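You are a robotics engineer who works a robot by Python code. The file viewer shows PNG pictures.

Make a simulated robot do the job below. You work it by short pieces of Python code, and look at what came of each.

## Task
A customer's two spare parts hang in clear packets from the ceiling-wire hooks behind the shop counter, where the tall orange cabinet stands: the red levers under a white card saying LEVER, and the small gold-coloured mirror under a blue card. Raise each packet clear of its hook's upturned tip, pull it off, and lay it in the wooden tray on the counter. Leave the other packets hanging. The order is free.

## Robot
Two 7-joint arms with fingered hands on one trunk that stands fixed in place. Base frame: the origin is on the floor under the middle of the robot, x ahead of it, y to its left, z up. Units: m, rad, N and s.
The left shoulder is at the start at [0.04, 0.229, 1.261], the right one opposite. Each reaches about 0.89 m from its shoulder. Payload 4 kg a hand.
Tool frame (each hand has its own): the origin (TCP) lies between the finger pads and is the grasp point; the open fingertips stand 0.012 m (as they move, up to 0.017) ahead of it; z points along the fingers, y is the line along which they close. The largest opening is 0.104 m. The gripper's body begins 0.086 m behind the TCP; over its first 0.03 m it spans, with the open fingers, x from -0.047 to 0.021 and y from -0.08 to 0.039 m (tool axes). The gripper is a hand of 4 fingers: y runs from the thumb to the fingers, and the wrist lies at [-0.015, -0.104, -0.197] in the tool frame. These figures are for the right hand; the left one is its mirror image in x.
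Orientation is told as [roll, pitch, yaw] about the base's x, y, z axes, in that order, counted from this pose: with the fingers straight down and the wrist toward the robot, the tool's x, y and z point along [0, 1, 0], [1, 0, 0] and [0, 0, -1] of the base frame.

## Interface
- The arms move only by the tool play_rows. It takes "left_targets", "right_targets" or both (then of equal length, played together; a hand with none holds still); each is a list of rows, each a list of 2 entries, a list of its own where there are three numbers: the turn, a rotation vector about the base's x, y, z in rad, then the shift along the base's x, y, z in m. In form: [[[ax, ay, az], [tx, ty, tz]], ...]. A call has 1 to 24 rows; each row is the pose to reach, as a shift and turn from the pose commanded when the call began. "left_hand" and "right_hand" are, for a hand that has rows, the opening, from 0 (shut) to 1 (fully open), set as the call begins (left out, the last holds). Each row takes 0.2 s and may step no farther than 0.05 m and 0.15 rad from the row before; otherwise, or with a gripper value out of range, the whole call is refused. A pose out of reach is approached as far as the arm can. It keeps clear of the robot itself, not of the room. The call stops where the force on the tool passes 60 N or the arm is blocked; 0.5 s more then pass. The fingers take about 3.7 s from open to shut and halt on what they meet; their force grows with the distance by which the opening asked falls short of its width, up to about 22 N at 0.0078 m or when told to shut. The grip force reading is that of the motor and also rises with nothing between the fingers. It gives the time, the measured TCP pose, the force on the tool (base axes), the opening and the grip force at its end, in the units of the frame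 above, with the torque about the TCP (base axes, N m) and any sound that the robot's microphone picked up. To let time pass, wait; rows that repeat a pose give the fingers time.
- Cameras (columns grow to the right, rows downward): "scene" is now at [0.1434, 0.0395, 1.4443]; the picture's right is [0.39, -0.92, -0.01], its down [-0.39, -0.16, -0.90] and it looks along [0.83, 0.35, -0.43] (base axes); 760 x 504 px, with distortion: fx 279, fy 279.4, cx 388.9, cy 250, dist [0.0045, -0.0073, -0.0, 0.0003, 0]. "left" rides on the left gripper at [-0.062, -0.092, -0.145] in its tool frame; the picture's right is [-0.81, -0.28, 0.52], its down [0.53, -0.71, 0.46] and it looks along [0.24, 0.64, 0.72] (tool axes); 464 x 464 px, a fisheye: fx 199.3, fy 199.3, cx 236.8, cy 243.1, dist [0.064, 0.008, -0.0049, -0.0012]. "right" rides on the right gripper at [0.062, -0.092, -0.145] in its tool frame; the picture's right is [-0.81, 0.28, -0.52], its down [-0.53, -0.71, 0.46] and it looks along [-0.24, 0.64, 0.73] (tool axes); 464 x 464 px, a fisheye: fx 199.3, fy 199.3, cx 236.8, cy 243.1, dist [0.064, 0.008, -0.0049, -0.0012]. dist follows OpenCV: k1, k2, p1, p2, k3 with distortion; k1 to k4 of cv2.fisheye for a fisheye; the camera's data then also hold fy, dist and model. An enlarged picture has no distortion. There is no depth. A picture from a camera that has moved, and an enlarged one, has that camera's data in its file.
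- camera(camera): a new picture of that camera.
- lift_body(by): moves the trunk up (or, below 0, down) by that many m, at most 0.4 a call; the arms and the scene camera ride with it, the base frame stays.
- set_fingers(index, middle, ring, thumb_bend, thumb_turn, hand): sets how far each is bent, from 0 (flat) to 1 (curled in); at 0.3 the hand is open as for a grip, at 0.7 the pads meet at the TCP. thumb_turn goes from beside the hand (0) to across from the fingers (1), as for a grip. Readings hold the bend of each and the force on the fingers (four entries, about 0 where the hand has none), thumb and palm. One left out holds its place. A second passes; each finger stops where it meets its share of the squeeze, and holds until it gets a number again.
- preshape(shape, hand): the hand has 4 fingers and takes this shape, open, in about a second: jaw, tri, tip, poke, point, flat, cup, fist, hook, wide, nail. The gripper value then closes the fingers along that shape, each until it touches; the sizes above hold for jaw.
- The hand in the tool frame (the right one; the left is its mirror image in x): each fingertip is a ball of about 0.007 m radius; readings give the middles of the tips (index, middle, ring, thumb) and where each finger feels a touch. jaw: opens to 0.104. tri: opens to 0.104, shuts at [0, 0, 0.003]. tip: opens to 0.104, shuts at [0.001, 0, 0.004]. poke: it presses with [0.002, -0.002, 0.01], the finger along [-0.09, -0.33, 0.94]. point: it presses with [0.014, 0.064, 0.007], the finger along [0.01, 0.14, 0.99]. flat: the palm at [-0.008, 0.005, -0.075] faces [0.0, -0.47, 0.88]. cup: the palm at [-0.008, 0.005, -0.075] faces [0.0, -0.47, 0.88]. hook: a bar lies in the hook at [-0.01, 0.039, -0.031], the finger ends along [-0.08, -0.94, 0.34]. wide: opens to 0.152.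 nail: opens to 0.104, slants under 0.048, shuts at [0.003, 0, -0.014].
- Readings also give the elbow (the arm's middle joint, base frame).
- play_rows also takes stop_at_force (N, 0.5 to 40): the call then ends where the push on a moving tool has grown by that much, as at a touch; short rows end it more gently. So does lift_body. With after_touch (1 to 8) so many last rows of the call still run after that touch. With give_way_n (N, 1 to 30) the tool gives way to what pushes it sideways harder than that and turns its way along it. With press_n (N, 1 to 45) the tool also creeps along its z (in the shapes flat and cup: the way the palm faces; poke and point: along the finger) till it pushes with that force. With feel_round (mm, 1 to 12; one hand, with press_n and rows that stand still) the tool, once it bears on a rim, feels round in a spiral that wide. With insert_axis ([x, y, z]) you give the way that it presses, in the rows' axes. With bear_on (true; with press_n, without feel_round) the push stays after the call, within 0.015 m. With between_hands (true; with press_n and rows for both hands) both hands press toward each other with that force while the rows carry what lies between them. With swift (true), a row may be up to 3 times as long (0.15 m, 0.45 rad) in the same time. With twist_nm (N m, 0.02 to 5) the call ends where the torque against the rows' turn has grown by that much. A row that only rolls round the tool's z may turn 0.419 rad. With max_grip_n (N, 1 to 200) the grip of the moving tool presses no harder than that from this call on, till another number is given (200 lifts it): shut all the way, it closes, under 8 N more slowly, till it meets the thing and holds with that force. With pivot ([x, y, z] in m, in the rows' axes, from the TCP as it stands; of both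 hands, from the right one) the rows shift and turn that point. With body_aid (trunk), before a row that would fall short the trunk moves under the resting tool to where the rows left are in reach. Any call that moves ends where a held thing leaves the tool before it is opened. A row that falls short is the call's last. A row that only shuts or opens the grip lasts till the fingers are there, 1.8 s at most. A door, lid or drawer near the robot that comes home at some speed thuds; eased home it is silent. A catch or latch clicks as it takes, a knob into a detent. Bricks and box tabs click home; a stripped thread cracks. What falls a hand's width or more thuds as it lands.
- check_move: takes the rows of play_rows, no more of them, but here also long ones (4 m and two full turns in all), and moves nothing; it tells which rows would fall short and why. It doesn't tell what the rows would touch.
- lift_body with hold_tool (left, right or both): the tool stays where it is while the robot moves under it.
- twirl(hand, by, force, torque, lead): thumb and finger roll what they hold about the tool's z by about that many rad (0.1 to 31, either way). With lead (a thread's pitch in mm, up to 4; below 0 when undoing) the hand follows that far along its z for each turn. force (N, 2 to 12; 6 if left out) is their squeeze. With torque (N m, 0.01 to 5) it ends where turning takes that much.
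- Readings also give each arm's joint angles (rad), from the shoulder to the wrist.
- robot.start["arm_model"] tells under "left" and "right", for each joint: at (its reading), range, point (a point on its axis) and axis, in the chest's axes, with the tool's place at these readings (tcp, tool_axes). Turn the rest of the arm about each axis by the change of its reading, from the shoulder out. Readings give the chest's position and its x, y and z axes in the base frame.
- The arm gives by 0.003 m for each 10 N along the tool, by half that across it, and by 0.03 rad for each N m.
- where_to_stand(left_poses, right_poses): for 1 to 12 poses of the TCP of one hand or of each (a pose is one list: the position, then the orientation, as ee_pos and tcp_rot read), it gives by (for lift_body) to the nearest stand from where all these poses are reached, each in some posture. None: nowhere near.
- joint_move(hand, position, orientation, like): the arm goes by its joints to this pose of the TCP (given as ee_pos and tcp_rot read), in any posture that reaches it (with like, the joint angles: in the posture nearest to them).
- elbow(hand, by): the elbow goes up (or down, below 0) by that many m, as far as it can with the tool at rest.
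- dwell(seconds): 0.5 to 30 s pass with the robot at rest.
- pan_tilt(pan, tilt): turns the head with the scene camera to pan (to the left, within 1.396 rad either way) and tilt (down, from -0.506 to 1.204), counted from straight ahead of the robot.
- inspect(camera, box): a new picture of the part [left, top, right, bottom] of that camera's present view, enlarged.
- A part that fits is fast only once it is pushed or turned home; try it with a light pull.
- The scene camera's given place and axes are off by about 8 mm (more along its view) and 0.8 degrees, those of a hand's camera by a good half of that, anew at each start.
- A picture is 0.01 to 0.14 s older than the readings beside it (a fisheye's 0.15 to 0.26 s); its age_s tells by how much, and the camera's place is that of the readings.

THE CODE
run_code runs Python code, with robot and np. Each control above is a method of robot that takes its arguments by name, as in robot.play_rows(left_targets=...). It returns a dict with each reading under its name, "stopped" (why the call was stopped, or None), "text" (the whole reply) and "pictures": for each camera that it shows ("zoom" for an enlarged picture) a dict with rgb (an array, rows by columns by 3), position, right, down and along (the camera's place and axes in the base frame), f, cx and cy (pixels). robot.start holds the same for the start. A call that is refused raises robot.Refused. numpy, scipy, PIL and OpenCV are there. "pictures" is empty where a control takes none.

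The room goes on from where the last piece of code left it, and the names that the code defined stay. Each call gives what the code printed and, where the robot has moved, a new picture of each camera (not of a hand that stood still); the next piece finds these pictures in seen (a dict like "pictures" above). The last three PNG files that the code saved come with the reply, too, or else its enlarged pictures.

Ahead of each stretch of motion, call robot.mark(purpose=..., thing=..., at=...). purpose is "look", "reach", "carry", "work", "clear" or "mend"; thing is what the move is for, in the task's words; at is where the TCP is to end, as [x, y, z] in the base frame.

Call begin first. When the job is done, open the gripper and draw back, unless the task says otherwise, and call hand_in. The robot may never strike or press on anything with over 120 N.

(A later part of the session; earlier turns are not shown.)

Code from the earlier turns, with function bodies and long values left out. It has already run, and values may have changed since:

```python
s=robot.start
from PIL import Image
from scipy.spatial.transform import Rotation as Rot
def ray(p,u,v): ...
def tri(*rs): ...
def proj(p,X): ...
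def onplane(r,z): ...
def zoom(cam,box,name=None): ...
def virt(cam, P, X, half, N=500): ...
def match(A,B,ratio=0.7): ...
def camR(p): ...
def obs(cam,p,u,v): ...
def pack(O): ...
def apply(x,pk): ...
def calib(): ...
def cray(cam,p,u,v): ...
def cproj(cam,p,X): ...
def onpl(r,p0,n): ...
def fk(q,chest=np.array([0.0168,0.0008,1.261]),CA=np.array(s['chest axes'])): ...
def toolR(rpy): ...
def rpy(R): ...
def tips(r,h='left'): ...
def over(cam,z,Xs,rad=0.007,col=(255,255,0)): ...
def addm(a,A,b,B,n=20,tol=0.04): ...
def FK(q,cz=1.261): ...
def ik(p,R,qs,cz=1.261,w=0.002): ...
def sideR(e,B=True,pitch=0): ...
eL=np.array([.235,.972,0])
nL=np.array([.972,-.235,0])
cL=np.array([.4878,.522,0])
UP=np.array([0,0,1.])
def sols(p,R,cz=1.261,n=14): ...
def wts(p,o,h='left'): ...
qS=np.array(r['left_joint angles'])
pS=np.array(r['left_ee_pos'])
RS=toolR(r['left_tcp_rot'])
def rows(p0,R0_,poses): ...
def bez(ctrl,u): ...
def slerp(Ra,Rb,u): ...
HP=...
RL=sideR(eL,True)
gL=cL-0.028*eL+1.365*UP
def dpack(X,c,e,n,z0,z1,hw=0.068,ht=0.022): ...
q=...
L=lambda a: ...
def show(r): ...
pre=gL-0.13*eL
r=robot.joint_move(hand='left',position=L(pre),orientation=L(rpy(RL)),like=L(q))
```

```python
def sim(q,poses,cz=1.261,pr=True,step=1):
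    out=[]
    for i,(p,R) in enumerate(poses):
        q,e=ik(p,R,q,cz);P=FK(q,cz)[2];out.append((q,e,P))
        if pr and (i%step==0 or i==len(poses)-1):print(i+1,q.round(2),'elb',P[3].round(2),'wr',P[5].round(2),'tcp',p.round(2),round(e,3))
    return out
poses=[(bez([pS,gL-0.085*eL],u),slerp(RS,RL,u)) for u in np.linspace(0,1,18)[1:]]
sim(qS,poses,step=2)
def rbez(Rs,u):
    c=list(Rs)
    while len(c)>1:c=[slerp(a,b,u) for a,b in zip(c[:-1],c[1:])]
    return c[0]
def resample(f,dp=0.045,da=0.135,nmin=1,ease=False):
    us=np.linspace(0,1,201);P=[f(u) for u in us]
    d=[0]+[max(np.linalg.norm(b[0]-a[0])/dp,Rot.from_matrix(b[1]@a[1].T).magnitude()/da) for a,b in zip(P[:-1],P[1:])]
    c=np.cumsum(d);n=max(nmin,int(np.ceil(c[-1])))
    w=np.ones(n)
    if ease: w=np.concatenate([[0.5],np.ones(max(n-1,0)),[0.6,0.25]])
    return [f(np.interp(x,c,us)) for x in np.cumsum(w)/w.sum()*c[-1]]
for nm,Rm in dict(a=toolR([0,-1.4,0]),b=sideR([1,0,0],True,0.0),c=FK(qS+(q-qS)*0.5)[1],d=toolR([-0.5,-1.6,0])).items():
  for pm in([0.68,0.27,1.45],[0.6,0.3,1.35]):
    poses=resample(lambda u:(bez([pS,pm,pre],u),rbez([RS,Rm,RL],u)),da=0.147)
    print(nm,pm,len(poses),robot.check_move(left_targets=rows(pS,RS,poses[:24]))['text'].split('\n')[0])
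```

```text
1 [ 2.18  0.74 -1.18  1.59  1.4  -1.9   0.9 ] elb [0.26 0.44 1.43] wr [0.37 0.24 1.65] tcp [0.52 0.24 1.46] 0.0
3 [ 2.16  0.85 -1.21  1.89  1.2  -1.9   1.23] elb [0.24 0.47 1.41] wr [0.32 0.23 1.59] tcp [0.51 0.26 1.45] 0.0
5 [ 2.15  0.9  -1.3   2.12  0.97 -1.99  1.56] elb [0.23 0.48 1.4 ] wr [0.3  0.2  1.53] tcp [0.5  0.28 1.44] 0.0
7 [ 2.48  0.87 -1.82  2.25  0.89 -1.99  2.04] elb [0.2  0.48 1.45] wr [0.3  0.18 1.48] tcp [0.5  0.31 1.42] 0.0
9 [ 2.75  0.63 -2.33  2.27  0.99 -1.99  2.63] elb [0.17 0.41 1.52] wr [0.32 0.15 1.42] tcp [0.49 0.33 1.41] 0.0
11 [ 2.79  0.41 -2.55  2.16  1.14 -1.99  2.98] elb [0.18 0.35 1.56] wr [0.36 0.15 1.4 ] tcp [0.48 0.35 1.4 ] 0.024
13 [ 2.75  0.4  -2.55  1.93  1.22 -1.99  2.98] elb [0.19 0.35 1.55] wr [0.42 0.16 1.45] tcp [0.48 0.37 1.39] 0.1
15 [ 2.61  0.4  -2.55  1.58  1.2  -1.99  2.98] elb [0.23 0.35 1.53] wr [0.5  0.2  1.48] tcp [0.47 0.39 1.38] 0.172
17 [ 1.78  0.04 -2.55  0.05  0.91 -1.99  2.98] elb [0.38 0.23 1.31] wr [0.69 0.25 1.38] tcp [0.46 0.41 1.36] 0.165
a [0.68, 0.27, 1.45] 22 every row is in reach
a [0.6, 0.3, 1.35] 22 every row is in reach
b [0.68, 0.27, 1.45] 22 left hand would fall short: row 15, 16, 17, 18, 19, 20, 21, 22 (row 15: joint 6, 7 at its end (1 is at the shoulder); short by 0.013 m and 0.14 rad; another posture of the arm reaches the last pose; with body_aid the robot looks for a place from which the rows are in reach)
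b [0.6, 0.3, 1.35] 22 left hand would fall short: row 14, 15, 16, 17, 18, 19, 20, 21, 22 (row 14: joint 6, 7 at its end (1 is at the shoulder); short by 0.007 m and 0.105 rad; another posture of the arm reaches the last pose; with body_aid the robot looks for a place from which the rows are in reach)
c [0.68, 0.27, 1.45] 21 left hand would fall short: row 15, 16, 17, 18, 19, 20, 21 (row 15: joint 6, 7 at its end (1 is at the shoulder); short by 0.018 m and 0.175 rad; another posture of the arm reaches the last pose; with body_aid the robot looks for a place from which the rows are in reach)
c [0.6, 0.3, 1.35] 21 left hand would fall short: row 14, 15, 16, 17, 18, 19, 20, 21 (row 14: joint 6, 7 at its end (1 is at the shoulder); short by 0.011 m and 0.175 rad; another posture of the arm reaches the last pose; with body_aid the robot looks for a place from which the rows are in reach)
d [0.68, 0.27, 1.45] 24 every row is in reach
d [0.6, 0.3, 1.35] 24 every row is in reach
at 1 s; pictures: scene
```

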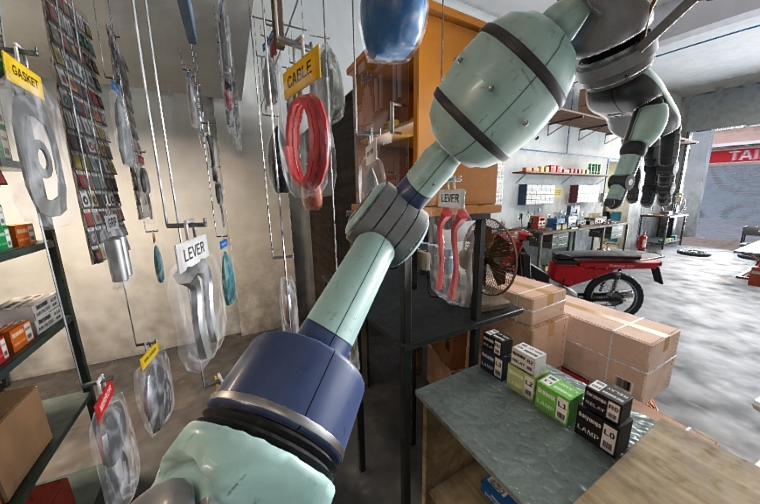

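```python
for nm,Rm in dict(a=toolR([0,-1.4,0]),d=toolR([-0.5,-1.6,0]),c=FK(qS+(q-qS)*0.5)[1]).items():
  for pm in([0.68,0.27,1.45],[0.7,0.3,1.3]):
    poses=resample(lambda u:(bez([pS,pm,pre],u),rbez([RS,Rm,RL],u)),da=0.147)
    print(nm,pm,len(poses),robot.check_move(left_targets=rows(pS,RS,poses[:24]))['text'].split('\n')[0])
    sim(qS,poses,step=2)
```

```text
1 1.17] wr [0.44 0.14 1.28] tcp [0.55 0.32 1.41] 0.0
17 [ 1.06  0.45 -0.83  1.86 -1.38 -1.99  1.72] elb [0.33 0.36 1.12] wr [0.47 0.13 1.28] tcp [0.52 0.33 1.39] 0.0
19 [ 0.99  0.27 -0.61  1.74 -1.65 -1.99  1.79] elb [0.33 0.3  1.1 ] wr [0.5  0.12 1.3 ] tcp [0.5  0.35 1.38] 0.0
21 [ 0.98  0.07 -0.37  1.65 -1.89 -1.99  1.91] elb [0.34 0.24 1.09] wr [0.52 0.13 1.33] tcp [0.47 0.36 1.37] 0.0
22 [ 0.99 -0.03 -0.23  1.62 -1.99 -1.99  1.97] elb [0.34 0.21 1.1 ] wr [0.52 0.14 1.35] tcp [0.45 0.37 1.36] 0.0
a [0.7, 0.3, 1.3] 22 every row is in reach
1 [ 2.13  0.76 -1.17  1.58  1.4  -1.81  0.78] elb [0.26 0.45 1.41] wr [0.38 0.25 1.63] tcp [0.54 0.24 1.45] 0.0
3 [ 2.    0.92 -1.18  1.88  1.15 -1.57  0.92] elb [0.24 0.49 1.37] wr [0.37 0.26 1.55] tcp [0.57 0.25 1.42] 0.0
5 [ 1.86  1.05 -1.22  2.11  0.78 -1.41  1.15] elb [0.23 0.51 1.33] wr [0.36 0.26 1.47] tcp [0.58 0.27 1.39] 0.0
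7 [ 1.7   1.09 -1.28  2.25  0.32 -1.4   1.43] elb [0.22 0.52 1.29] wr [0.36 0.25 1.39] tcp [0.59 0.28 1.38] 0.0
9 [ 1.56  1.06 -1.36  2.28 -0.13 -1.54  1.67] elb [0.23 0.52 1.27] wr [0.37 0.23 1.32] tcp [0.59 0.29 1.36] 0.0
11 [ 1.46  0.97 -1.42  2.22 -0.48 -1.76  1.83] elb [0.26 0.5  1.24] wr [0.39 0.21 1.27] tcp [0.59 0.31 1.35] 0.0
13 [ 1.38  0.85 -1.44  2.11 -0.73 -1.99  1.92] elb [0.29 0.47 1.22] wr [0.41 0.18 1.23] tcp [0.57 0.32 1.35] 0.0
15 [ 1.07  0.67 -1.06  1.98 -1.11 -1.99  1.82] elb [0.3  0.42 1.14] wr [0.45 0.16 1.22] tcp [0.55 0.33 1.35] 0.0
17 [ 0.95  0.47 -0.82  1.85 -1.41 -1.99  1.82] elb [0.31 0.37 1.09] wr [0.48 0.14 1.24] tcp [0.53 0.34 1.35] 0.0
19 [ 0.92  0.27 -0.59  1.73 -1.66 -1.99  1.86] elb [0.32 0.3  1.08] wr [0.5  0.13 1.27] tcp [0.5  0.35 1.35] 0.0
21 [ 0.95  0.07 -0.36  1.65 -1.89 -1.99  1.93] elb [0.34 0.24 1.09] wr [0.52 0.13 1.32] tcp [0.47 0.36 1.36] 0.0
22 [ 0.99 -0.03 -0.23  1.62 -1.99 -1.99  1.97] elb [0.34 0.21 1.1 ] wr [0.52 0.14 1.35] tcp [0.45 0.37 1.36] 0.0
d [0.68, 0.27, 1.45] 24 every row is in reach
1 [ 2.14  0.74 -1.15  1.53  1.43 -1.81  0.74] elb [0.26 0.44 1.42] wr [0.38 0.26 1.65] tcp [0.53 0.23 1.46] 0.0
3 [ 2.03  0.9  -1.11  1.76  1.3  -1.55  0.8 ] elb [0.24 0.48 1.38] wr [0.36 0.28 1.6 ] tcp [0.56 0.24 1.46] 0.0
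5 [ 1.9   1.05 -1.08  1.97  1.07 -1.27  0.94] elb [0.22 0.51 1.34] wr [0.35 0.3  1.53] tcp [0.57 0.25 1.45] 0.0
7 [ 1.72  1.15 -1.07  2.14  0.67 -1.08  1.22] elb [0.2  0.53 1.3 ] wr [0.35 0.3  1.46] tcp [0.58 0.26 1.45] 0.0
9 [ 1.52  1.18 -1.06  2.24  0.15 -1.08  1.57] elb [0.2  0.54 1.27] wr [0.35 0.29 1.39] tcp [0.59 0.27 1.44] 0.0
11 [ 1.35  1.11 -1.08  2.27 -0.33 -1.25  1.82] elb [0.21 0.53 1.24] wr [0.37 0.26 1.33] tcp [0.58 0.29 1.43] 0.0
13 [ 1.25  0.99 -1.11  2.22 -0.68 -1.5   1.95] elb [0.24 0.5  1.21] wr [0.39 0.23 1.29] tcp [0.57 0.3  1.42] 0.0
15 [ 1.2   0.85 -1.14  2.13 -0.93 -1.74  1.99] elb [0.28 0.47 1.18] wr [0.41 0.19 1.26] tcp [0.56 0.31 1.41] 0.0
17 [ 1.19  0.72 -1.13  2.   -1.11 -1.97  2.  ] elb [0.3  0.43 1.17] wr [0.44 0.16 1.25] tcp [0.54 0.32 1.4 ] 0.0
19 [ 1.04  0.5  -0.86  1.87 -1.4  -1.99  1.93] elb [0.32 0.38 1.12] wr [0.47 0.14 1.26] tcp [0.52 0.34 1.39] 0.0
21 [ 0.97  0.29 -0.62  1.75 -1.66 -1.99  1.91] elb [0.33 0.31 1.09] wr [0.5  0.13 1.29] tcp [0.49 0.35 1.38] 0.0
23 [ 0.97  0.08 -0.37  1.66 -1.89 -1.99  1.94] elb [0.34 0.25 1.09] wr [0.52 0.13 1.33] tcp [0.46 0.36 1.37] 0.0
24 [ 0.99 -0.03 -0.23  1.62 -1.99 -1.99  1.97] elb [0.34 0.21 1.1 ] wr [0.52 0.14 1.35] tcp [0.45 0.37 1.36] 0.0
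d [0.7, 0.3, 1.3] 24 every row is in reach
1 [ 2.12  0.77 -1.15  1.57  1.43 -1.8   0.75] elb [0.26 0.45 1.41] wr [0.38 0.26 1.64] tcp [0.53 0.24 1.45] 0.0
3 [ 1.97  0.96 -1.12  1.84  1.27 -1.49  0.83] elb [0.24 0.5  1.36] wr [0.37 0.29 1.56] tcp [0.56 0.25 1.43] 0.0
5 [ 1.79  1.14 -1.11  2.06  0.99 -1.17  0.99] elb [0.2  0.53 1.31] wr [0.36 0.31 1.48] tcp [0.58 0.26 1.4 ] 0.0
7 [ 1.57  1.24 -1.11  2.21  0.5  -0.97  1.34] elb [0.18 0.55 1.27] wr [0.35 0.31 1.39] tcp [0.59 0.27 1.38] 0.0
9 [ 1.33  1.25 -1.1   2.27 -0.1  -1.    1.75] elb [0.17 0.55 1.24] wr [0.36 0.3  1.32] tcp [0.6  0.29 1.37] 0.0
11 [ 1.16  1.16 -1.13  2.25 -0.56 -1.23  2.  ] elb [0.19 0.53 1.21] wr [0.38 0.28 1.26] tcp [0.59 0.3  1.36] 0.0
13 [ 1.08  1.02 -1.14  2.18 -0.85 -1.49  2.1 ] elb [0.22 0.51 1.18] wr [0.4  0.25 1.21] tcp [0.58 0.31 1.35] 0.0
15 [ 1.04  0.87 -1.14  2.08 -1.05 -1.74  2.12] elb [0.26 0.47 1.15] wr [0.42 0.21 1.19] tcp [0.57 0.32 1.35] 0.0
17 [ 1.05  0.72 -1.11  1.96 -1.19 -1.96  2.1 ] elb [0.29 0.44 1.14] wr [0.45 0.17 1.2 ] tcp [0.55 0.34 1.35] 0.0
19 [ 0.94  0.51 -0.85  1.85 -1.43 -1.99  2.02] elb [0.3  0.38 1.09] wr [0.48 0.15 1.22] tcp [0.52 0.35 1.35] 0.0
21 [ 0.91  0.29 -0.6   1.75 -1.66 -1.99  1.98] elb [0.32 0.31 1.08] wr [0.5  0.13 1.26] tcp [0.5  0.36 1.35] 0.0
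23 [ 0.95  0.08 -0.36  1.66 -1.89 -1.99  1.97] elb [0.34 0.25 1.08] wr [0.52 0.13 1.32] tcp [0.47 0.36 1.36] 0.0
24 [ 0.99 -0.03 -0.23  1.62 -1.99 -1.99  1.97] elb [0.34 0.21 1.1 ] wr [0.52 0.14 1.35] tcp [0.45 0.37 1.36] 0.0
c [0.68, 0.27, 1.45] 21 left hand would fall short: row 15, 16, 17, 18, 19, 20, 21 (row 15: joint 6, 7 at its end (1 is at the shoulder); short by 0.018 m and 0.175 rad; another posture of the arm reaches the last pose; with body_aid the robot looks for a place from which the rows are in reach)
1 [ 2.17  0.7  -1.18  1.5   1.41 -1.87  0.85] elb [0.27 0.43 1.43] wr [0.39 0.25 1.65] tcp [0.53 0.23 1.46] 0.0
3 [ 2.12  0.77 -1.2   1.66  1.24 -1.78  1.11] elb [0.26 0.45 1.41] wr [0.38 0.24 1.62] tcp [0.56 0.24 1.46] 0.0
5 [ 2.08  0.8  -1.24  1.81  1.02 -1.76  1.39] elb [0.26 0.46 1.4 ] wr [0.37 0.22 1.58] tcp [0.57 0.25 1.45] 0.0
7 [ 2.04  0.8  -1.29  1.93  0.79 -1.82  1.67] elb [0.27 0.46 1.39] wr [0.37 0.19 1.53] tcp [0.58 0.26 1.45] 0.0
9 [ 2.    0.77 -1.37  1.99  0.56 -1.96  1.92] elb [0.28 0.45 1.38] wr [0.38 0.17 1.49] tcp [0.59 0.27 1.44] 0.0
11 [ 2.31  0.68 -1.88  2.    0.66 -1.99  2.42] elb [0.26 0.42 1.45] wr [0.39 0.14 1.45] tcp [0.58 0.29 1.43] 0.0
13 [ 2.54  0.44 -2.31  1.95  0.92 -1.99  2.93] elb [0.24 0.36 1.51] wr [0.42 0.12 1.41] tcp [0.57 0.3  1.42] 0.0
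15 [ 2.57  0.33 -2.43  1.77  1.07 -1.99  2.98] elb [0.24 0.32 1.53] wr [0.46 0.12 1.43] tcp [0.55 0.32 1.41] 0.055
17 [ 2.56  0.18 -2.55  1.51  1.27 -1.99  2.98] elb [0.25 0.28 1.53] wr [0.51 0.11 1.46] tcp [0.52 0.33 1.4 ] 0.112
19 [ 2.47  0.2  -2.55  1.27  1.28 -1.99  2.98] elb [0.27 0.28 1.51] wr [0.56 0.15 1.48] tcp [0.49 0.35 1.38] 0.178
21 [ 1.78 -0.02 -2.55  0.05  0.91 -1.99  2.98] elb [0.38 0.2  1.31] wr [0.69 0.2  1.39] tcp [0.45 0.37 1.36] 0.19
c [0.7, 0.3, 1.3] 21 left hand would fall short: row 14, 15, 16, 17, 18, 19, 20, 21 (row 14: joint 6, 7 at its end (1 is at the shoulder); short by 0.011 m and 0.14 rad; another posture of the arm reaches the last pose; with body_aid the robot looks for a place from which the rows are in reach)
1 [ 2.14  0.73 -1.18  1.54  1.41 -1.86  0.86] elb [0.27 0.44 1.42] wr [0.39 0.25 1.64] tcp [0.54 0.24 1.45] 0.0
3 [ 2.06  0.83 -1.21  1.76  1.22 -1.74  1.14] elb [0.26 0.46 1.39] wr [0.38 0.24 1.58] tcp [0.56 0.25 1.42] 0.0
5 [ 1.98  0.89 -1.25  1.93  0.97 -1.71  1.45] elb [0.26 0.48 1.37] wr [0.38 0.23 1.52] tcp [0.58 0.26 1.4 ] 0.0
7 [ 1.9   0.89 -1.32  2.05  0.7  -1.78  1.74] elb [0.26 0.48 1.35] wr [0.38 0.21 1.47] tcp [0.59 0.28 1.38] 0.0
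9 [ 1.84  0.85 -1.4   2.1   0.44 -1.93  2.  ] elb [0.28 0.47 1.33] wr [0.39 0.18 1.41] tcp [0.6  0.29 1.37] 0.0
11 [ 2.2   0.73 -1.97  2.08  0.56 -1.99  2.56] elb [0.27 0.44 1.42] wr [0.4  0.15 1.37] tcp [0.59 0.3  1.36] 0.0
13 [ 2.41  0.51 -2.33  1.99  0.81 -1.99  2.98] elb [0.26 0.38 1.48] wr [0.43 0.14 1.35] tcp [0.58 0.32 1.35] 0.017
15 [ 2.44  0.43 -2.39  1.8   0.94 -1.99  2.98] elb [0.26 0.35 1.49] wr [0.47 0.14 1.38] tcp [0.56 0.33 1.35] 0.079
17 [ 2.45  0.2  -2.55  1.45  1.23 -1.99  2.98] elb [0.28 0.28 1.51] wr [0.54 0.12 1.42] tcp [0.53 0.34 1.35] 0.132
19 [ 2.34  0.18 -2.55  1.11  1.24 -1.99  2.98] elb [0.3  0.27 1.48] wr [0.6  0.16 1.45] tcp [0.49 0.36 1.35] 0.186
21 [ 1.78 -0.02 -2.55  0.05  0.91 -1.99  2.98] elb [0.38 0.2  1.31] wr [0.69 0.2  1.39] tcp [0.45 0.37 1.36] 0.19
at 1 s; pictures: scene
```

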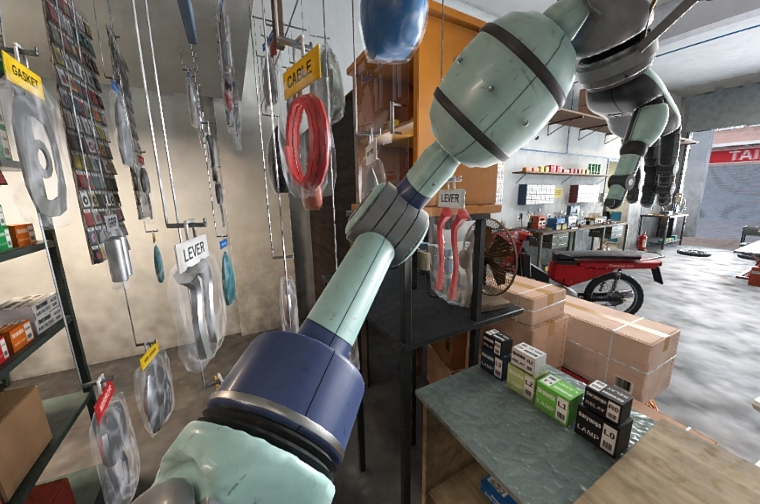

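```python
p_,R_,P_=FK(qS);WO=R_.T@(P_[5]-p_);print(WO)
wS=pS+RS@WO
pre=gL-0.11*eL
wE=pre+RL@WO
cands={}
for nm,Rm in dict(a=toolR([0,-1.4,0]),e=toolR([0,-1.2,0.1])).items():
  for wm in([0.58,0.2,1.5],[0.62,0.2,1.4]):
    def f(u):
        R=rbez([RS,Rm,RL],u);return bez([wS,wm,wE],u)-R@WO,R
    poses=resample(f,da=0.145,dp=0.048)
    cands[nm,wm[0]]=poses
    print(nm,wm,len(poses),robot.check_move(left_targets=rows(pS,RS,poses[:24]))['text'].split('\n')[0],'clear',min(dpack(p+HP@R.T,cL,eL,nL,1.25,1.51) for p,R in poses))
    sim(qS,poses,step=3)
```

```text
[ 0.0166 -0.1249 -0.2042]
a [0.58, 0.2, 1.5] 22 every row is in reach clear 0.019056265656820382
1 [ 2.15  0.66 -1.2   1.42  1.36 -1.78  0.71] elb [0.28 0.42 1.43] wr [0.41 0.24 1.65] tcp [0.57 0.23 1.47] 0.0
4 [ 2.05  0.64 -1.25  1.42  0.98 -1.38  0.81] elb [0.29 0.41 1.41] wr [0.46 0.23 1.6 ] tcp [0.68 0.22 1.5 ] 0.0
7 [ 1.96  0.62 -1.3   1.42  0.48 -1.16  1.14] elb [0.31 0.41 1.38] wr [0.5  0.21 1.55] tcp [0.74 0.24 1.54] 0.0
10 [ 1.87  0.61 -1.31  1.42 -0.04 -1.23  1.54] elb [0.32 0.4  1.36] wr [0.52 0.2  1.5 ] tcp [0.74 0.28 1.57] 0.0
13 [ 1.8   0.6  -1.33  1.45 -0.4  -1.53  1.84] elb [0.33 0.4  1.34] wr [0.54 0.19 1.46] tcp [0.69 0.33 1.57] 0.0
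16 [ 1.72  0.59 -1.34  1.49 -0.64 -1.94  2.  ] elb [0.34 0.4  1.31] wr [0.54 0.18 1.42] tcp [0.62 0.37 1.54] 0.0
19 [ 1.26  0.38 -0.68  1.54 -1.39 -1.99  1.85] elb [0.36 0.34 1.18] wr [0.54 0.17 1.38] tcp [0.53 0.39 1.47] 0.0
22 [ 1.    0.02 -0.23  1.61 -1.94 -1.99  1.99] elb [0.35 0.23 1.1 ] wr [0.53 0.16 1.35] tcp [0.46 0.39 1.36] 0.0
a [0.62, 0.2, 1.4] 22 every row is in reach clear 0.01789680645638833
1 [ 2.13  0.67 -1.2   1.44  1.36 -1.78  0.72] elb [0.28 0.42 1.42] wr [0.42 0.24 1.64] tcp [0.57 0.23 1.46] 0.0
4 [ 1.99  0.67 -1.27  1.47  0.95 -1.35  0.84] elb [0.3  0.42 1.39] wr [0.47 0.23 1.57] tcp [0.69 0.22 1.46] 0.0
7 [ 1.87  0.64 -1.3   1.45  0.41 -1.13  1.2 ] elb [0.32 0.41 1.36] wr [0.52 0.21 1.5 ] tcp [0.75 0.24 1.49] 0.0
10 [ 1.77  0.61 -1.31  1.43 -0.13 -1.22  1.61] elb [0.33 0.4  1.33] wr [0.54 0.2  1.45] tcp [0.76 0.28 1.52] 0.0
13 [ 1.7   0.59 -1.32  1.44 -0.48 -1.53  1.89] elb [0.34 0.4  1.31] wr [0.55 0.19 1.41] tcp [0.71 0.33 1.53] 0.0
16 [ 1.63  0.58 -1.31  1.47 -0.7  -1.93  2.04] elb [0.34 0.39 1.29] wr [0.55 0.18 1.38] tcp [0.63 0.37 1.5 ] 0.0
19 [ 1.22  0.37 -0.67  1.53 -1.4  -1.99  1.9 ] elb [0.36 0.34 1.17] wr [0.55 0.17 1.36] tcp [0.54 0.39 1.45] 0.0
22 [ 1.    0.02 -0.23  1.61 -1.94 -1.99  1.99] elb [0.35 0.23 1.1 ] wr [0.53 0.16 1.35] tcp [0.46 0.39 1.36] 0.0
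e [0.58, 0.2, 1.5] 22 every row is in reach clear 0.01613742464158489
1 [ 2.15  0.66 -1.21  1.42  1.36 -1.79  0.71] elb [0.28 0.42 1.43] wr [0.42 0.24 1.65] tcp [0.57 0.23 1.46] 0.0
4 [ 2.05  0.64 -1.28  1.42  0.96 -1.41  0.84] elb [0.3  0.41 1.4 ] wr [0.47 0.23 1.59] tcp [0.68 0.23 1.48] 0.0
7 [ 1.97  0.62 -1.34  1.42  0.49 -1.24  1.17] elb [0.31 0.41 1.38] wr [0.5  0.21 1.54] tcp [0.74 0.26 1.52] 0.0
10 [ 1.89  0.61 -1.37  1.43  0.03 -1.34  1.56] elb [0.32 0.4  1.36] wr [0.52 0.2  1.49] tcp [0.74 0.3  1.54] 0.0
13 [ 1.83  0.6  -1.4   1.45 -0.3  -1.63  1.84] elb [0.33 0.4  1.34] wr [0.54 0.19 1.45] tcp [0.69 0.34 1.55] 0.0
16 [ 1.7   0.59 -1.32  1.49 -0.61 -1.99  1.97] elb [0.34 0.4  1.31] wr [0.54 0.18 1.41] tcp [0.62 0.38 1.52] 0.0
19 [ 1.23  0.35 -0.64  1.55 -1.4  -1.99  1.82] elb [0.36 0.33 1.18] wr [0.54 0.17 1.38] tcp [0.53 0.4  1.45] 0.0
22 [ 1.    0.02 -0.23  1.61 -1.94 -1.99  1.99] elb [0.35 0.23 1.1 ] wr [0.53 0.16 1.35] tcp [0.46 0.39 1.36] 0.0
e [0.62, 0.2, 1.4] 22 every row is in reach clear 0.01578969492153244
1 [ 2.13  0.67 -1.21  1.44  1.37 -1.79  0.72] elb [0.28 0.42 1.42] wr [0.42 0.24 1.64] tcp [0.57 0.23 1.45] 0.0
4 [ 1.99  0.67 -1.29  1.46  0.94 -1.38  0.87] elb [0.3  0.42 1.39] wr [0.48 0.23 1.56] tcp [0.69 0.23 1.45] 0.0
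7 [ 1.88  0.64 -1.34  1.45  0.42 -1.21  1.23] elb [0.32 0.41 1.36] wr [0.52 0.21 1.5 ] tcp [0.75 0.26 1.47] 0.0
10 [ 1.8   0.61 -1.37  1.43 -0.05 -1.32  1.62] elb [0.33 0.4  1.33] wr [0.54 0.2  1.45] tcp [0.76 0.3  1.49] 0.0
13 [ 1.74  0.6  -1.39  1.44 -0.37 -1.62  1.9 ] elb [0.34 0.4  1.32] wr [0.55 0.19 1.41] tcp [0.71 0.34 1.5 ] 0.0
16 [ 1.64  0.58 -1.32  1.47 -0.63 -1.99  2.03] elb [0.34 0.4  1.29] wr [0.55 0.18 1.38] tcp [0.63 0.38 1.48] 0.0
19 [ 1.2   0.35 -0.64  1.53 -1.41 -1.99  1.86] elb [0.36 0.33 1.16] wr [0.54 0.17 1.36] tcp [0.54 0.4  1.44] 0.0
22 [ 1.    0.02 -0.23  1.61 -1.94 -1.99  1.99] elb [0.35 0.23 1.1 ] wr [0.53 0.16 1.35] tcp [0.46 0.39 1.36] 0.0
at 1 s; pictures: scene
```

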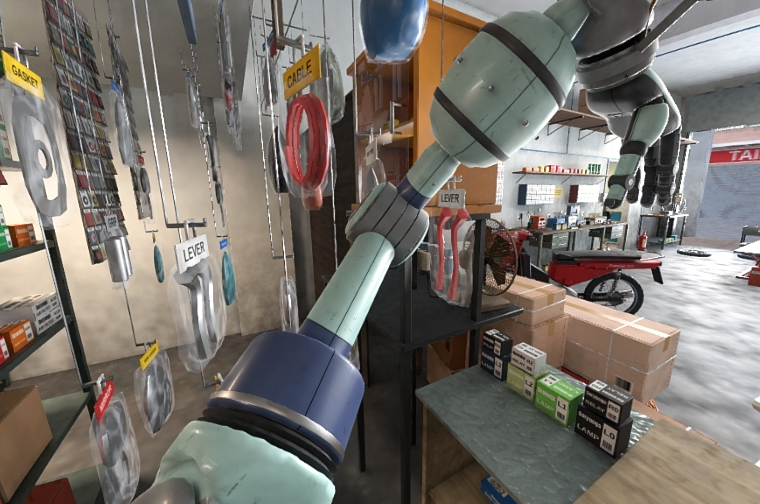

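```python
pre=gL-0.12*eL;wE=pre+RL@WO;Rm=toolR([0,-1.35,0]);wm=[0.57,0.19,1.36]
def f(u):
    R=rbez([RS,Rm,RL],u);return bez([wS,wm,wE],u)-R@WO,R
poses=resample(f,da=0.135,dp=0.046)
o=sim(qS,poses,pr=False)
ck=robot.check_move(left_targets=rows(pS,RS,poses[:24]))['text'].split('\n')[0]
cl=min(dpack(p+HP@R.T,cL,eL,nL,1.25,1.51) for p,R in poses);ey=max(x[2][3][1] for x in o)
print(len(poses),ck,cl,ey)
CUR=[pS.copy(),RS.copy()]
def play(poses,**kw):
    global r
    r=robot.play_rows(left_targets=rows(CUR[0],CUR[1],poses),**kw)
    if r['stopped'] is None and np.linalg.norm(poses[-1][0]-r['left_ee_pos'])<0.008: CUR[:]=[poses[-1][0].copy(),poses[-1][1].copy()]
    else: CUR[:]=[np.array(r['left_ee_pos']),toolR(r['left_tcp_rot'])]
    print('aim',poses[-1][0],rpy(poses[-1][1]));show(r);return r
if len(poses)<=24 and ck.startswith('every') and cl>0.025 and ey<0.455:
    robot.mark(purpose='reach',thing='packet of red levers',at=L(gL))
    play(poses,left_hand=0.75)
```

```text
24 every row is in reach 0.023693678899306868 0.4315857659713967
at 1 s; pictures: scene
```

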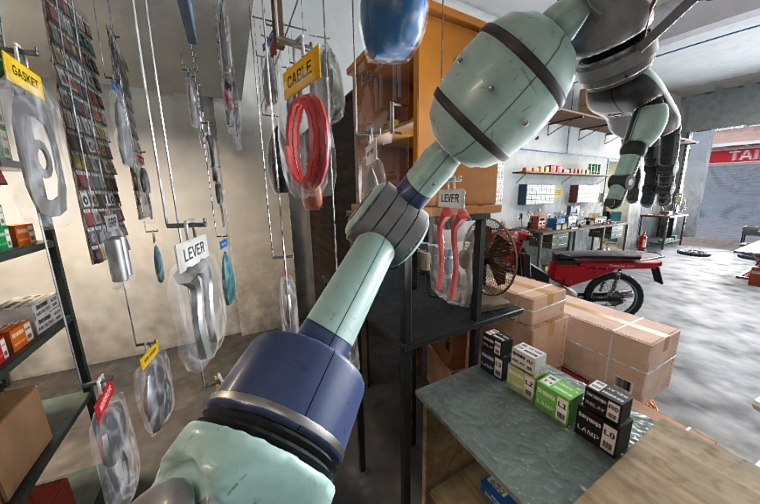

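```python
robot.mark(purpose='reach',thing='packet of red levers',at=L(gL))
play(poses,left_hand=0.75)
```

```text
aim [0.453  0.3781 1.365 ] [-1.5708  0.      2.9044]
None t 6.7 pos [0.4508, 0.3764, 1.3644] rot [-1.575, 0.001, 2.906] F [0.1, -0.2, 0.2] T [-0.01, 0.0, 0.0] open 0.0793 grip 0.0 [0.1, 0.0, 0.0, 0.0, 0.1, 0.1]
  q [0.97, 0.086, -0.278, 1.777, -1.953, -2.0, 1.85] elbow [0.3396, 0.2488, 1.0921] chest [0.0178, 0.0001, 1.2603] tips [[-0.0058, 0.0442, 0.0044], [0.0108, 0.0457, 0.0037], [0.0264, 0.0459, -0.0006], [-0.0004, -0.0472, 0.0027]]
{"left joints allow a turn about the tool's z of": [4.538, -1.222]}
at 7 s; pictures: scene, left
```

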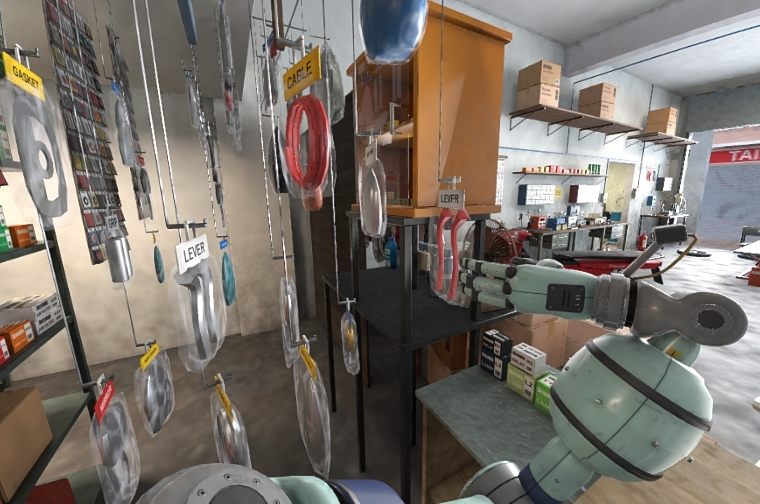

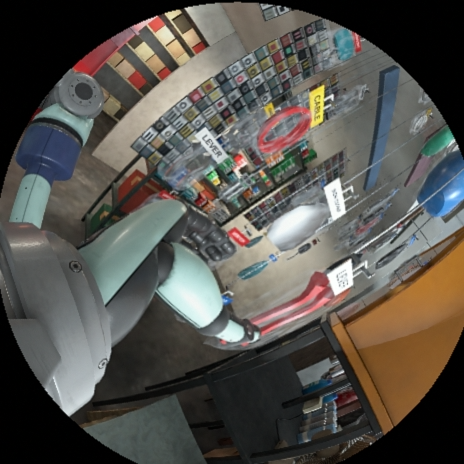

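```python
S2=seen['scene'];L2=seen['left']
def pair(X,h,name,N=600,Ps=None):
    Ps=Ps or {c:robot.camera(camera=c)['pictures'][c] for c in('scene','left')}
    a=virt('scene',Ps['scene'],np.array(X,float),h,N);b=virt('left',Ps['left'],np.array(X,float),h,N)
    Image.fromarray(np.hstack([a['rgb'],b['rgb']])).save(name);return a,b
A1,B1=pair(cL+1.475*UP,0.06,'p1.png')
A2,B2=pair(cL+1.37*UP,0.16,'p2.png')
A3,B3=pair([0.3,0.7,1.3],0.35,'p3.png')
```

```text
at 7 s; pictures: p1.png, p2.png, p3.png
```

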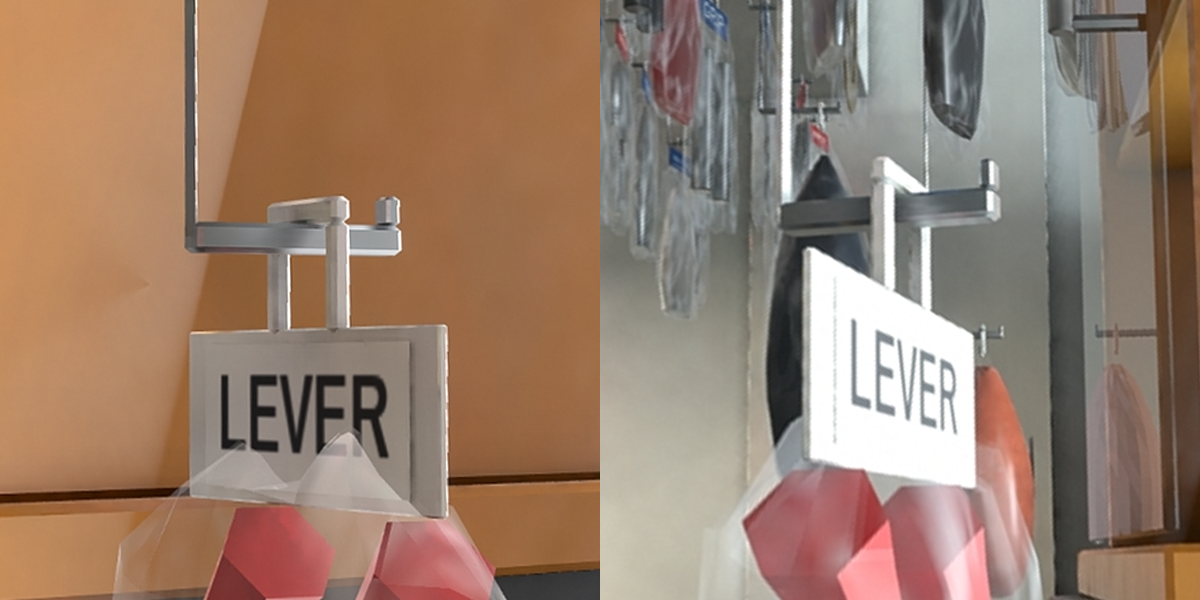

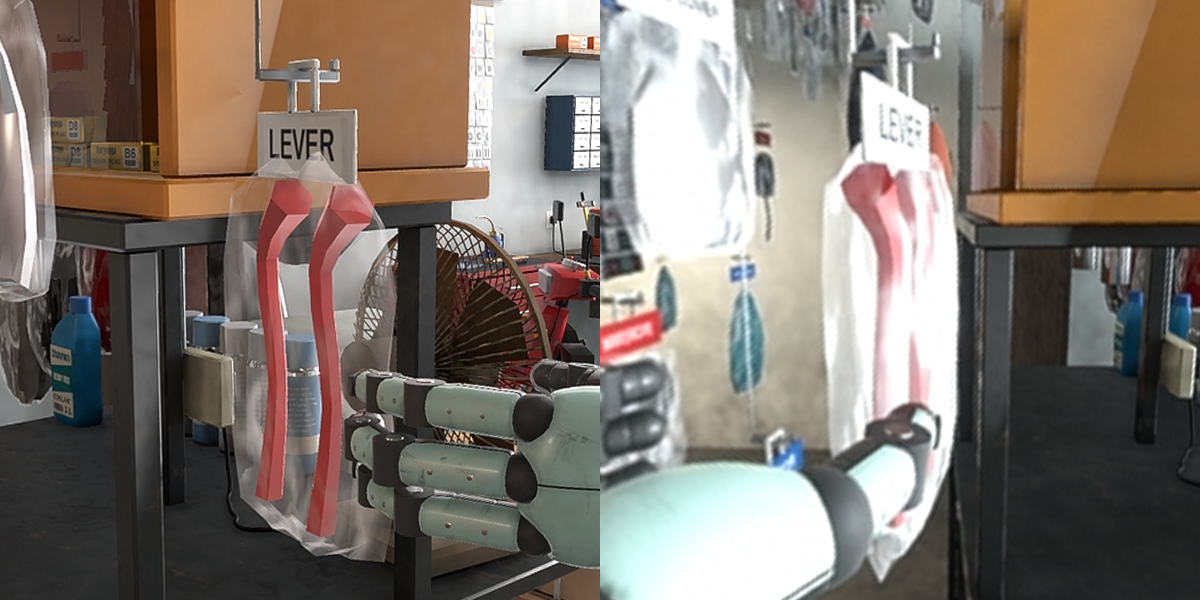

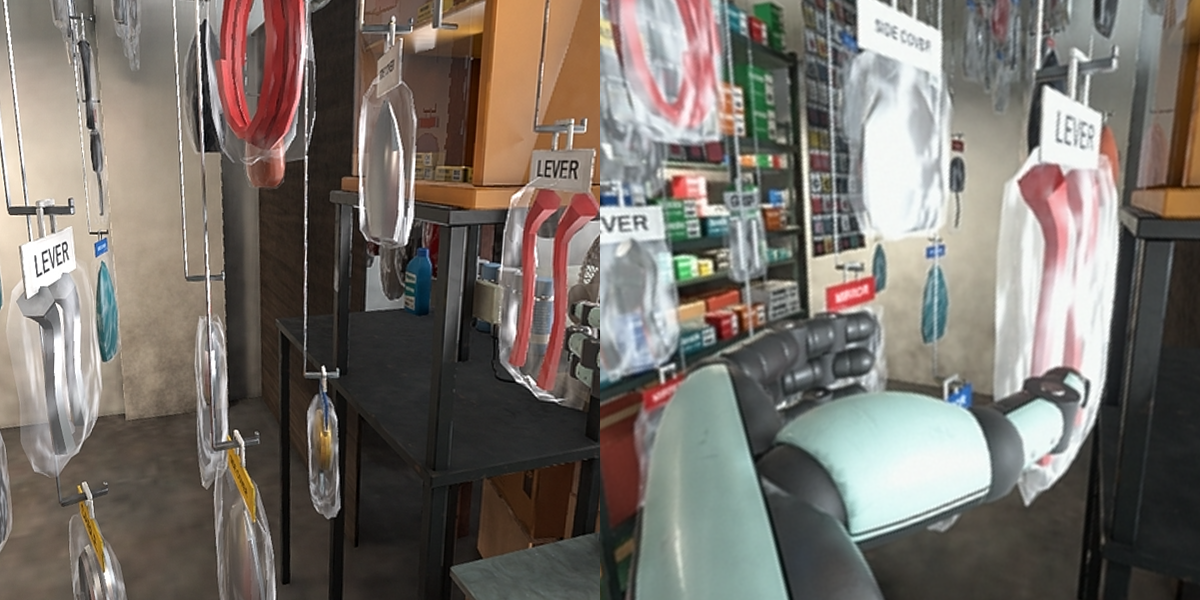

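```python
def t2v(A,B,a,b,N=600): return tri(cray('scene',A,*a),cray('left',B,b[0]-N,b[1]))
lp2=dict(TN=((445,325),(807,248)),BN=((445,517),(807,459)),TF=((191,332),(974,333)),BF=((191,497),(974,488)),tiptop=((388,197),(989,160)),endlow=((400,254),(997,221)),corner=((192,237),(786,217)),legN=((339,328),(884,289)),legF=((280,330),(921,309)))
for k,(a,b) in lp2.items(): print(k,t2v(A1,B1,a,b))
print('shaft',t2v(A2,B2,(322,290),(888,270)))
print('white side cover bottom',t2v(A3,B3,(392,246),(880,232)))
print('white card',t2v(A3,B3,(401,38),(858,0)),t2v(A3,B3,(376,97),(941,72)))
print('mirror loop',t2v(A3,B3,(323,368),(952,377)))
print('cable bottom',t2v(A3,B3,(255,160),(670,143)))
```

```text
TN (array([0.4748, 0.4689, 1.4813]), [0.0005, 0.0005])
BN (array([0.475 , 0.4692, 1.4459]), [0.0005, 0.0005])
TF (array([0.5013, 0.5761, 1.4814]), [0.0005, 0.0005])
BF (array([0.5009, 0.5757, 1.4452]), [0.0006, 0.0006])
tiptop (array([0.5055, 0.5173, 1.5083]), [0.0006, 0.0006])
endlow (array([0.507 , 0.5156, 1.496 ]), [0.0012, 0.0012])
corner (array([0.463 , 0.5285, 1.4995]), [0.0004, 0.0004])
legN (array([0.4849, 0.5095, 1.4812]), [0.0007, 0.0007])
legF (array([0.4909, 0.5343, 1.481 ]), [0.0007, 0.0007])
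shaft (array([0.4821, 0.5009, 1.3919]), [0.0016, 0.0016])
white side cover bottom (array([0.341 , 0.5589, 1.3962]), [0.0013, 0.0013])
white card (array([0.3329, 0.5444, 1.567 ]), [0.0038, 0.0038]) (array([0.3612, 0.6493, 1.5351]), [0.0001, 0.0001])
mirror loop (array([0.3471, 0.7588, 1.1977]), [0.0029, 0.0029])
cable bottom (array([0.1957, 0.4904, 1.4696]), [0.0032, 0.0032])
at 7 s; pictures: none, as the robot has not moved
```

```python
robot.mark(purpose='reach',thing='packet of red levers',at=L(gL))
gL=cL-0.027*eL+1.365*UP
p0=CUR[0].copy()
play([(p0+(gL-p0)*u,RL) for u in(0.2,0.48,0.74,0.92,1)])
if r['stopped'] is None and max(r['left_finger forces'])<0.6:
    play([(gL,RL)]*9,left_hand=0.0,max_grip_n=15)
A1,B1=pair(cL+1.475*UP,0.06,'p1.png')
A2,B2=pair(cL+1.37*UP,0.16,'p2.png')
```

```text
aim [0.4815 0.4958 1.365 ] [-1.5708  0.      2.9044]
None t 8.8 pos [0.4799, 0.4961, 1.3636] rot [-1.572, -0.001, 2.905] F [0.0, -0.7, -0.1] T [0.02, 0.01, -0.01] open 0.0793 grip 0.1 [0.1, 0.0, 0.1, 0.0, 0.0, 0.1]
  q [0.97, 0.194, -0.047, 1.674, -1.749, -1.829, 2.03] elbow [0.3355, 0.2928, 1.094] chest [0.0171, 0.0009, 1.2605] tips [[-0.0058, 0.0442, 0.0044], [0.0108, 0.0457, 0.0037], [0.0264, 0.0459, -0.0006], [-0.0004, -0.0472, 0.0027]]
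{"left joints allow a turn about the tool's z of": [3.665, -1.222]}
aim [0.4815 0.4958 1.365 ] [-1.5708  0.      2.9044]
None t 12.8 pos [0.48, 0.4962, 1.3635] rot [-1.57, -0.002, 2.905] F [0.7, -0.1, -0.6] T [-0.02, 0.06, 0.01] open 0.0292 grip 15.2 [8.1, 3.8, 2.5, 0.0, 14.7, 0.0]
  q [0.97, 0.194, -0.047, 1.674, -1.749, -1.829, 2.03] elbow [0.3355, 0.2928, 1.094] chest [0.0171, 0.001, 1.2605] tips [[-0.0063, 0.0189, 0.0038], [0.0094, 0.0189, 0.004], [0.0281, 0.019, -0.0004], [-0.0001, -0.0274, 0.0031]]
{'left_mean force': [0.09, 0.15, 0.0], 'left_touch': [[-0.006, 0.0143, 0.004], [0.0105, 0.0137, 0.0041], [0.0277, 0.0138, 0.0002], [-0.0003, -0.0214, 0.0034]], 'right_mean force': [-0.03, 0.06, 0.16], "left joints allow a turn about the tool's z of": [3.665, -1.222]}
at 13 s; pictures: scene, left, p1.png, p2.png
```

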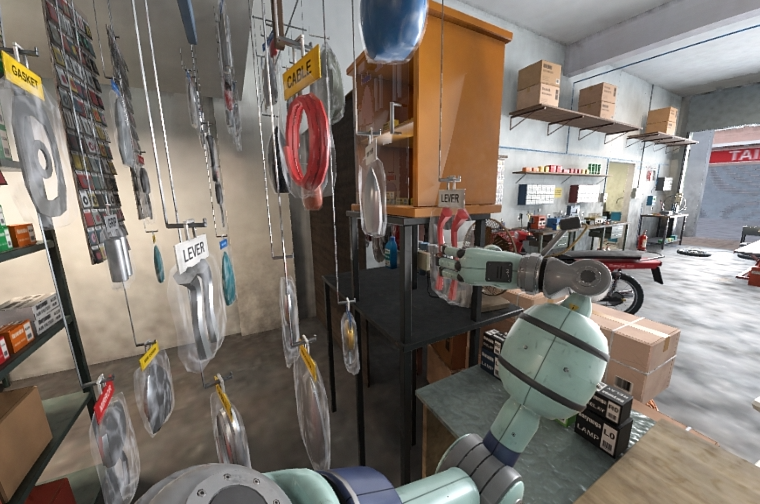

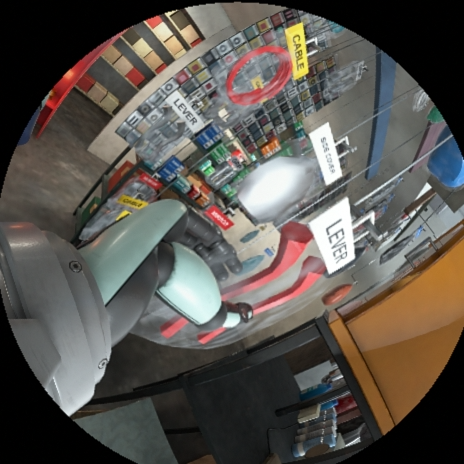

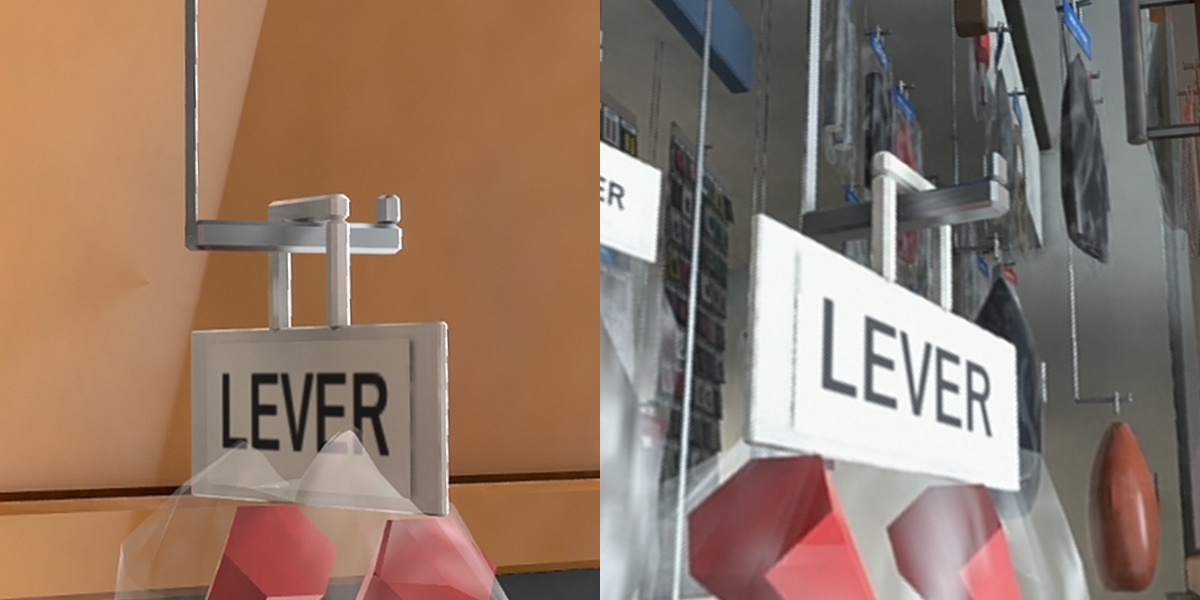

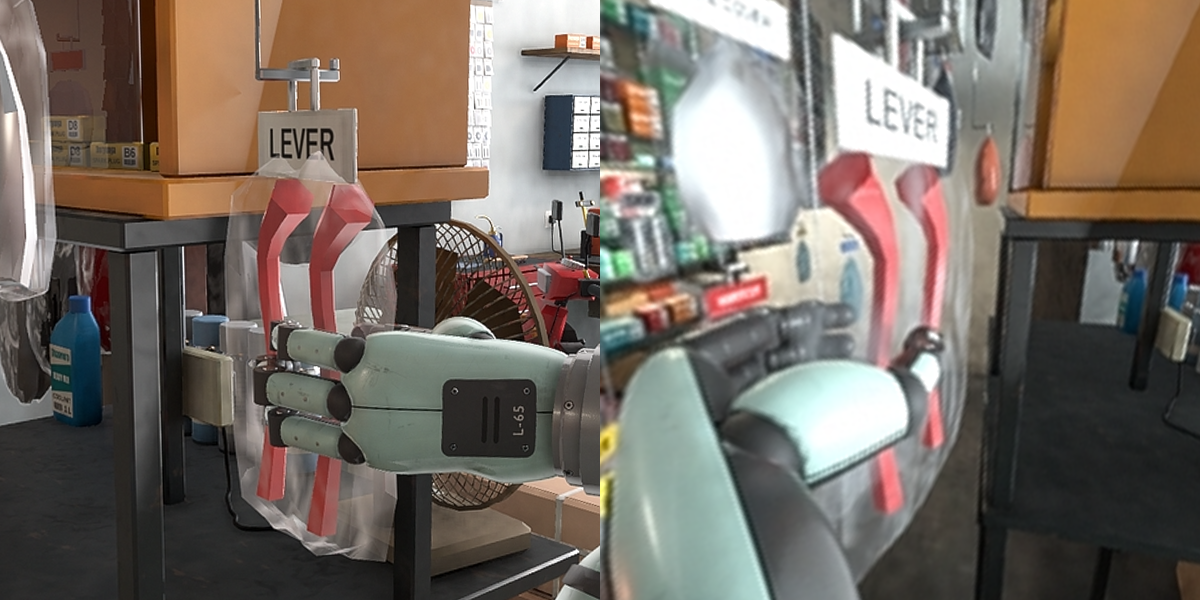

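```python
robot.mark(purpose='work',thing='packet of red levers',at=L(gL+0.011*UP+0.05*nL))
play([(gL+0.005*UP,RL),(gL+0.011*UP,RL)])
A1,B1=pair(cL+1.485*UP,0.06,'p1.png')
```

```text
aim [0.4815 0.4958 1.376 ] [-1.5708  0.      2.9044]
None t 13.6 pos [0.4777, 0.4954, 1.378] rot [-1.57, -0.002, 2.905] F [-0.3, 0.2, -2.2] T [-0.04, 0.0, 0.0] open 0.0285 grip 14.8 [8.4, 4.0, 2.2, 0.0, 14.7, 0.0]
  q [1.004, 0.194, -0.049, 1.663, -1.752, -1.824, 2.007] elbow [0.3415, 0.294, 1.1019] chest [0.0171, 0.001, 1.2605] tips [[-0.0063, 0.0189, 0.0038], [0.0104, 0.0197, 0.0046], [0.0274, 0.0187, -0.0003], [-0.0015, -0.0265, 0.0027]]
{'left_touch': [[-0.0074, 0.0137, 0.0043], [0.0099, 0.014, 0.0037], [0.0271, 0.014, 0.0002], [-0.0008, -0.022, 0.0036]], "left joints allow a turn about the tool's z of": [5.236, -1.222]}
at 14 s; pictures: scene, left, p1.png
```

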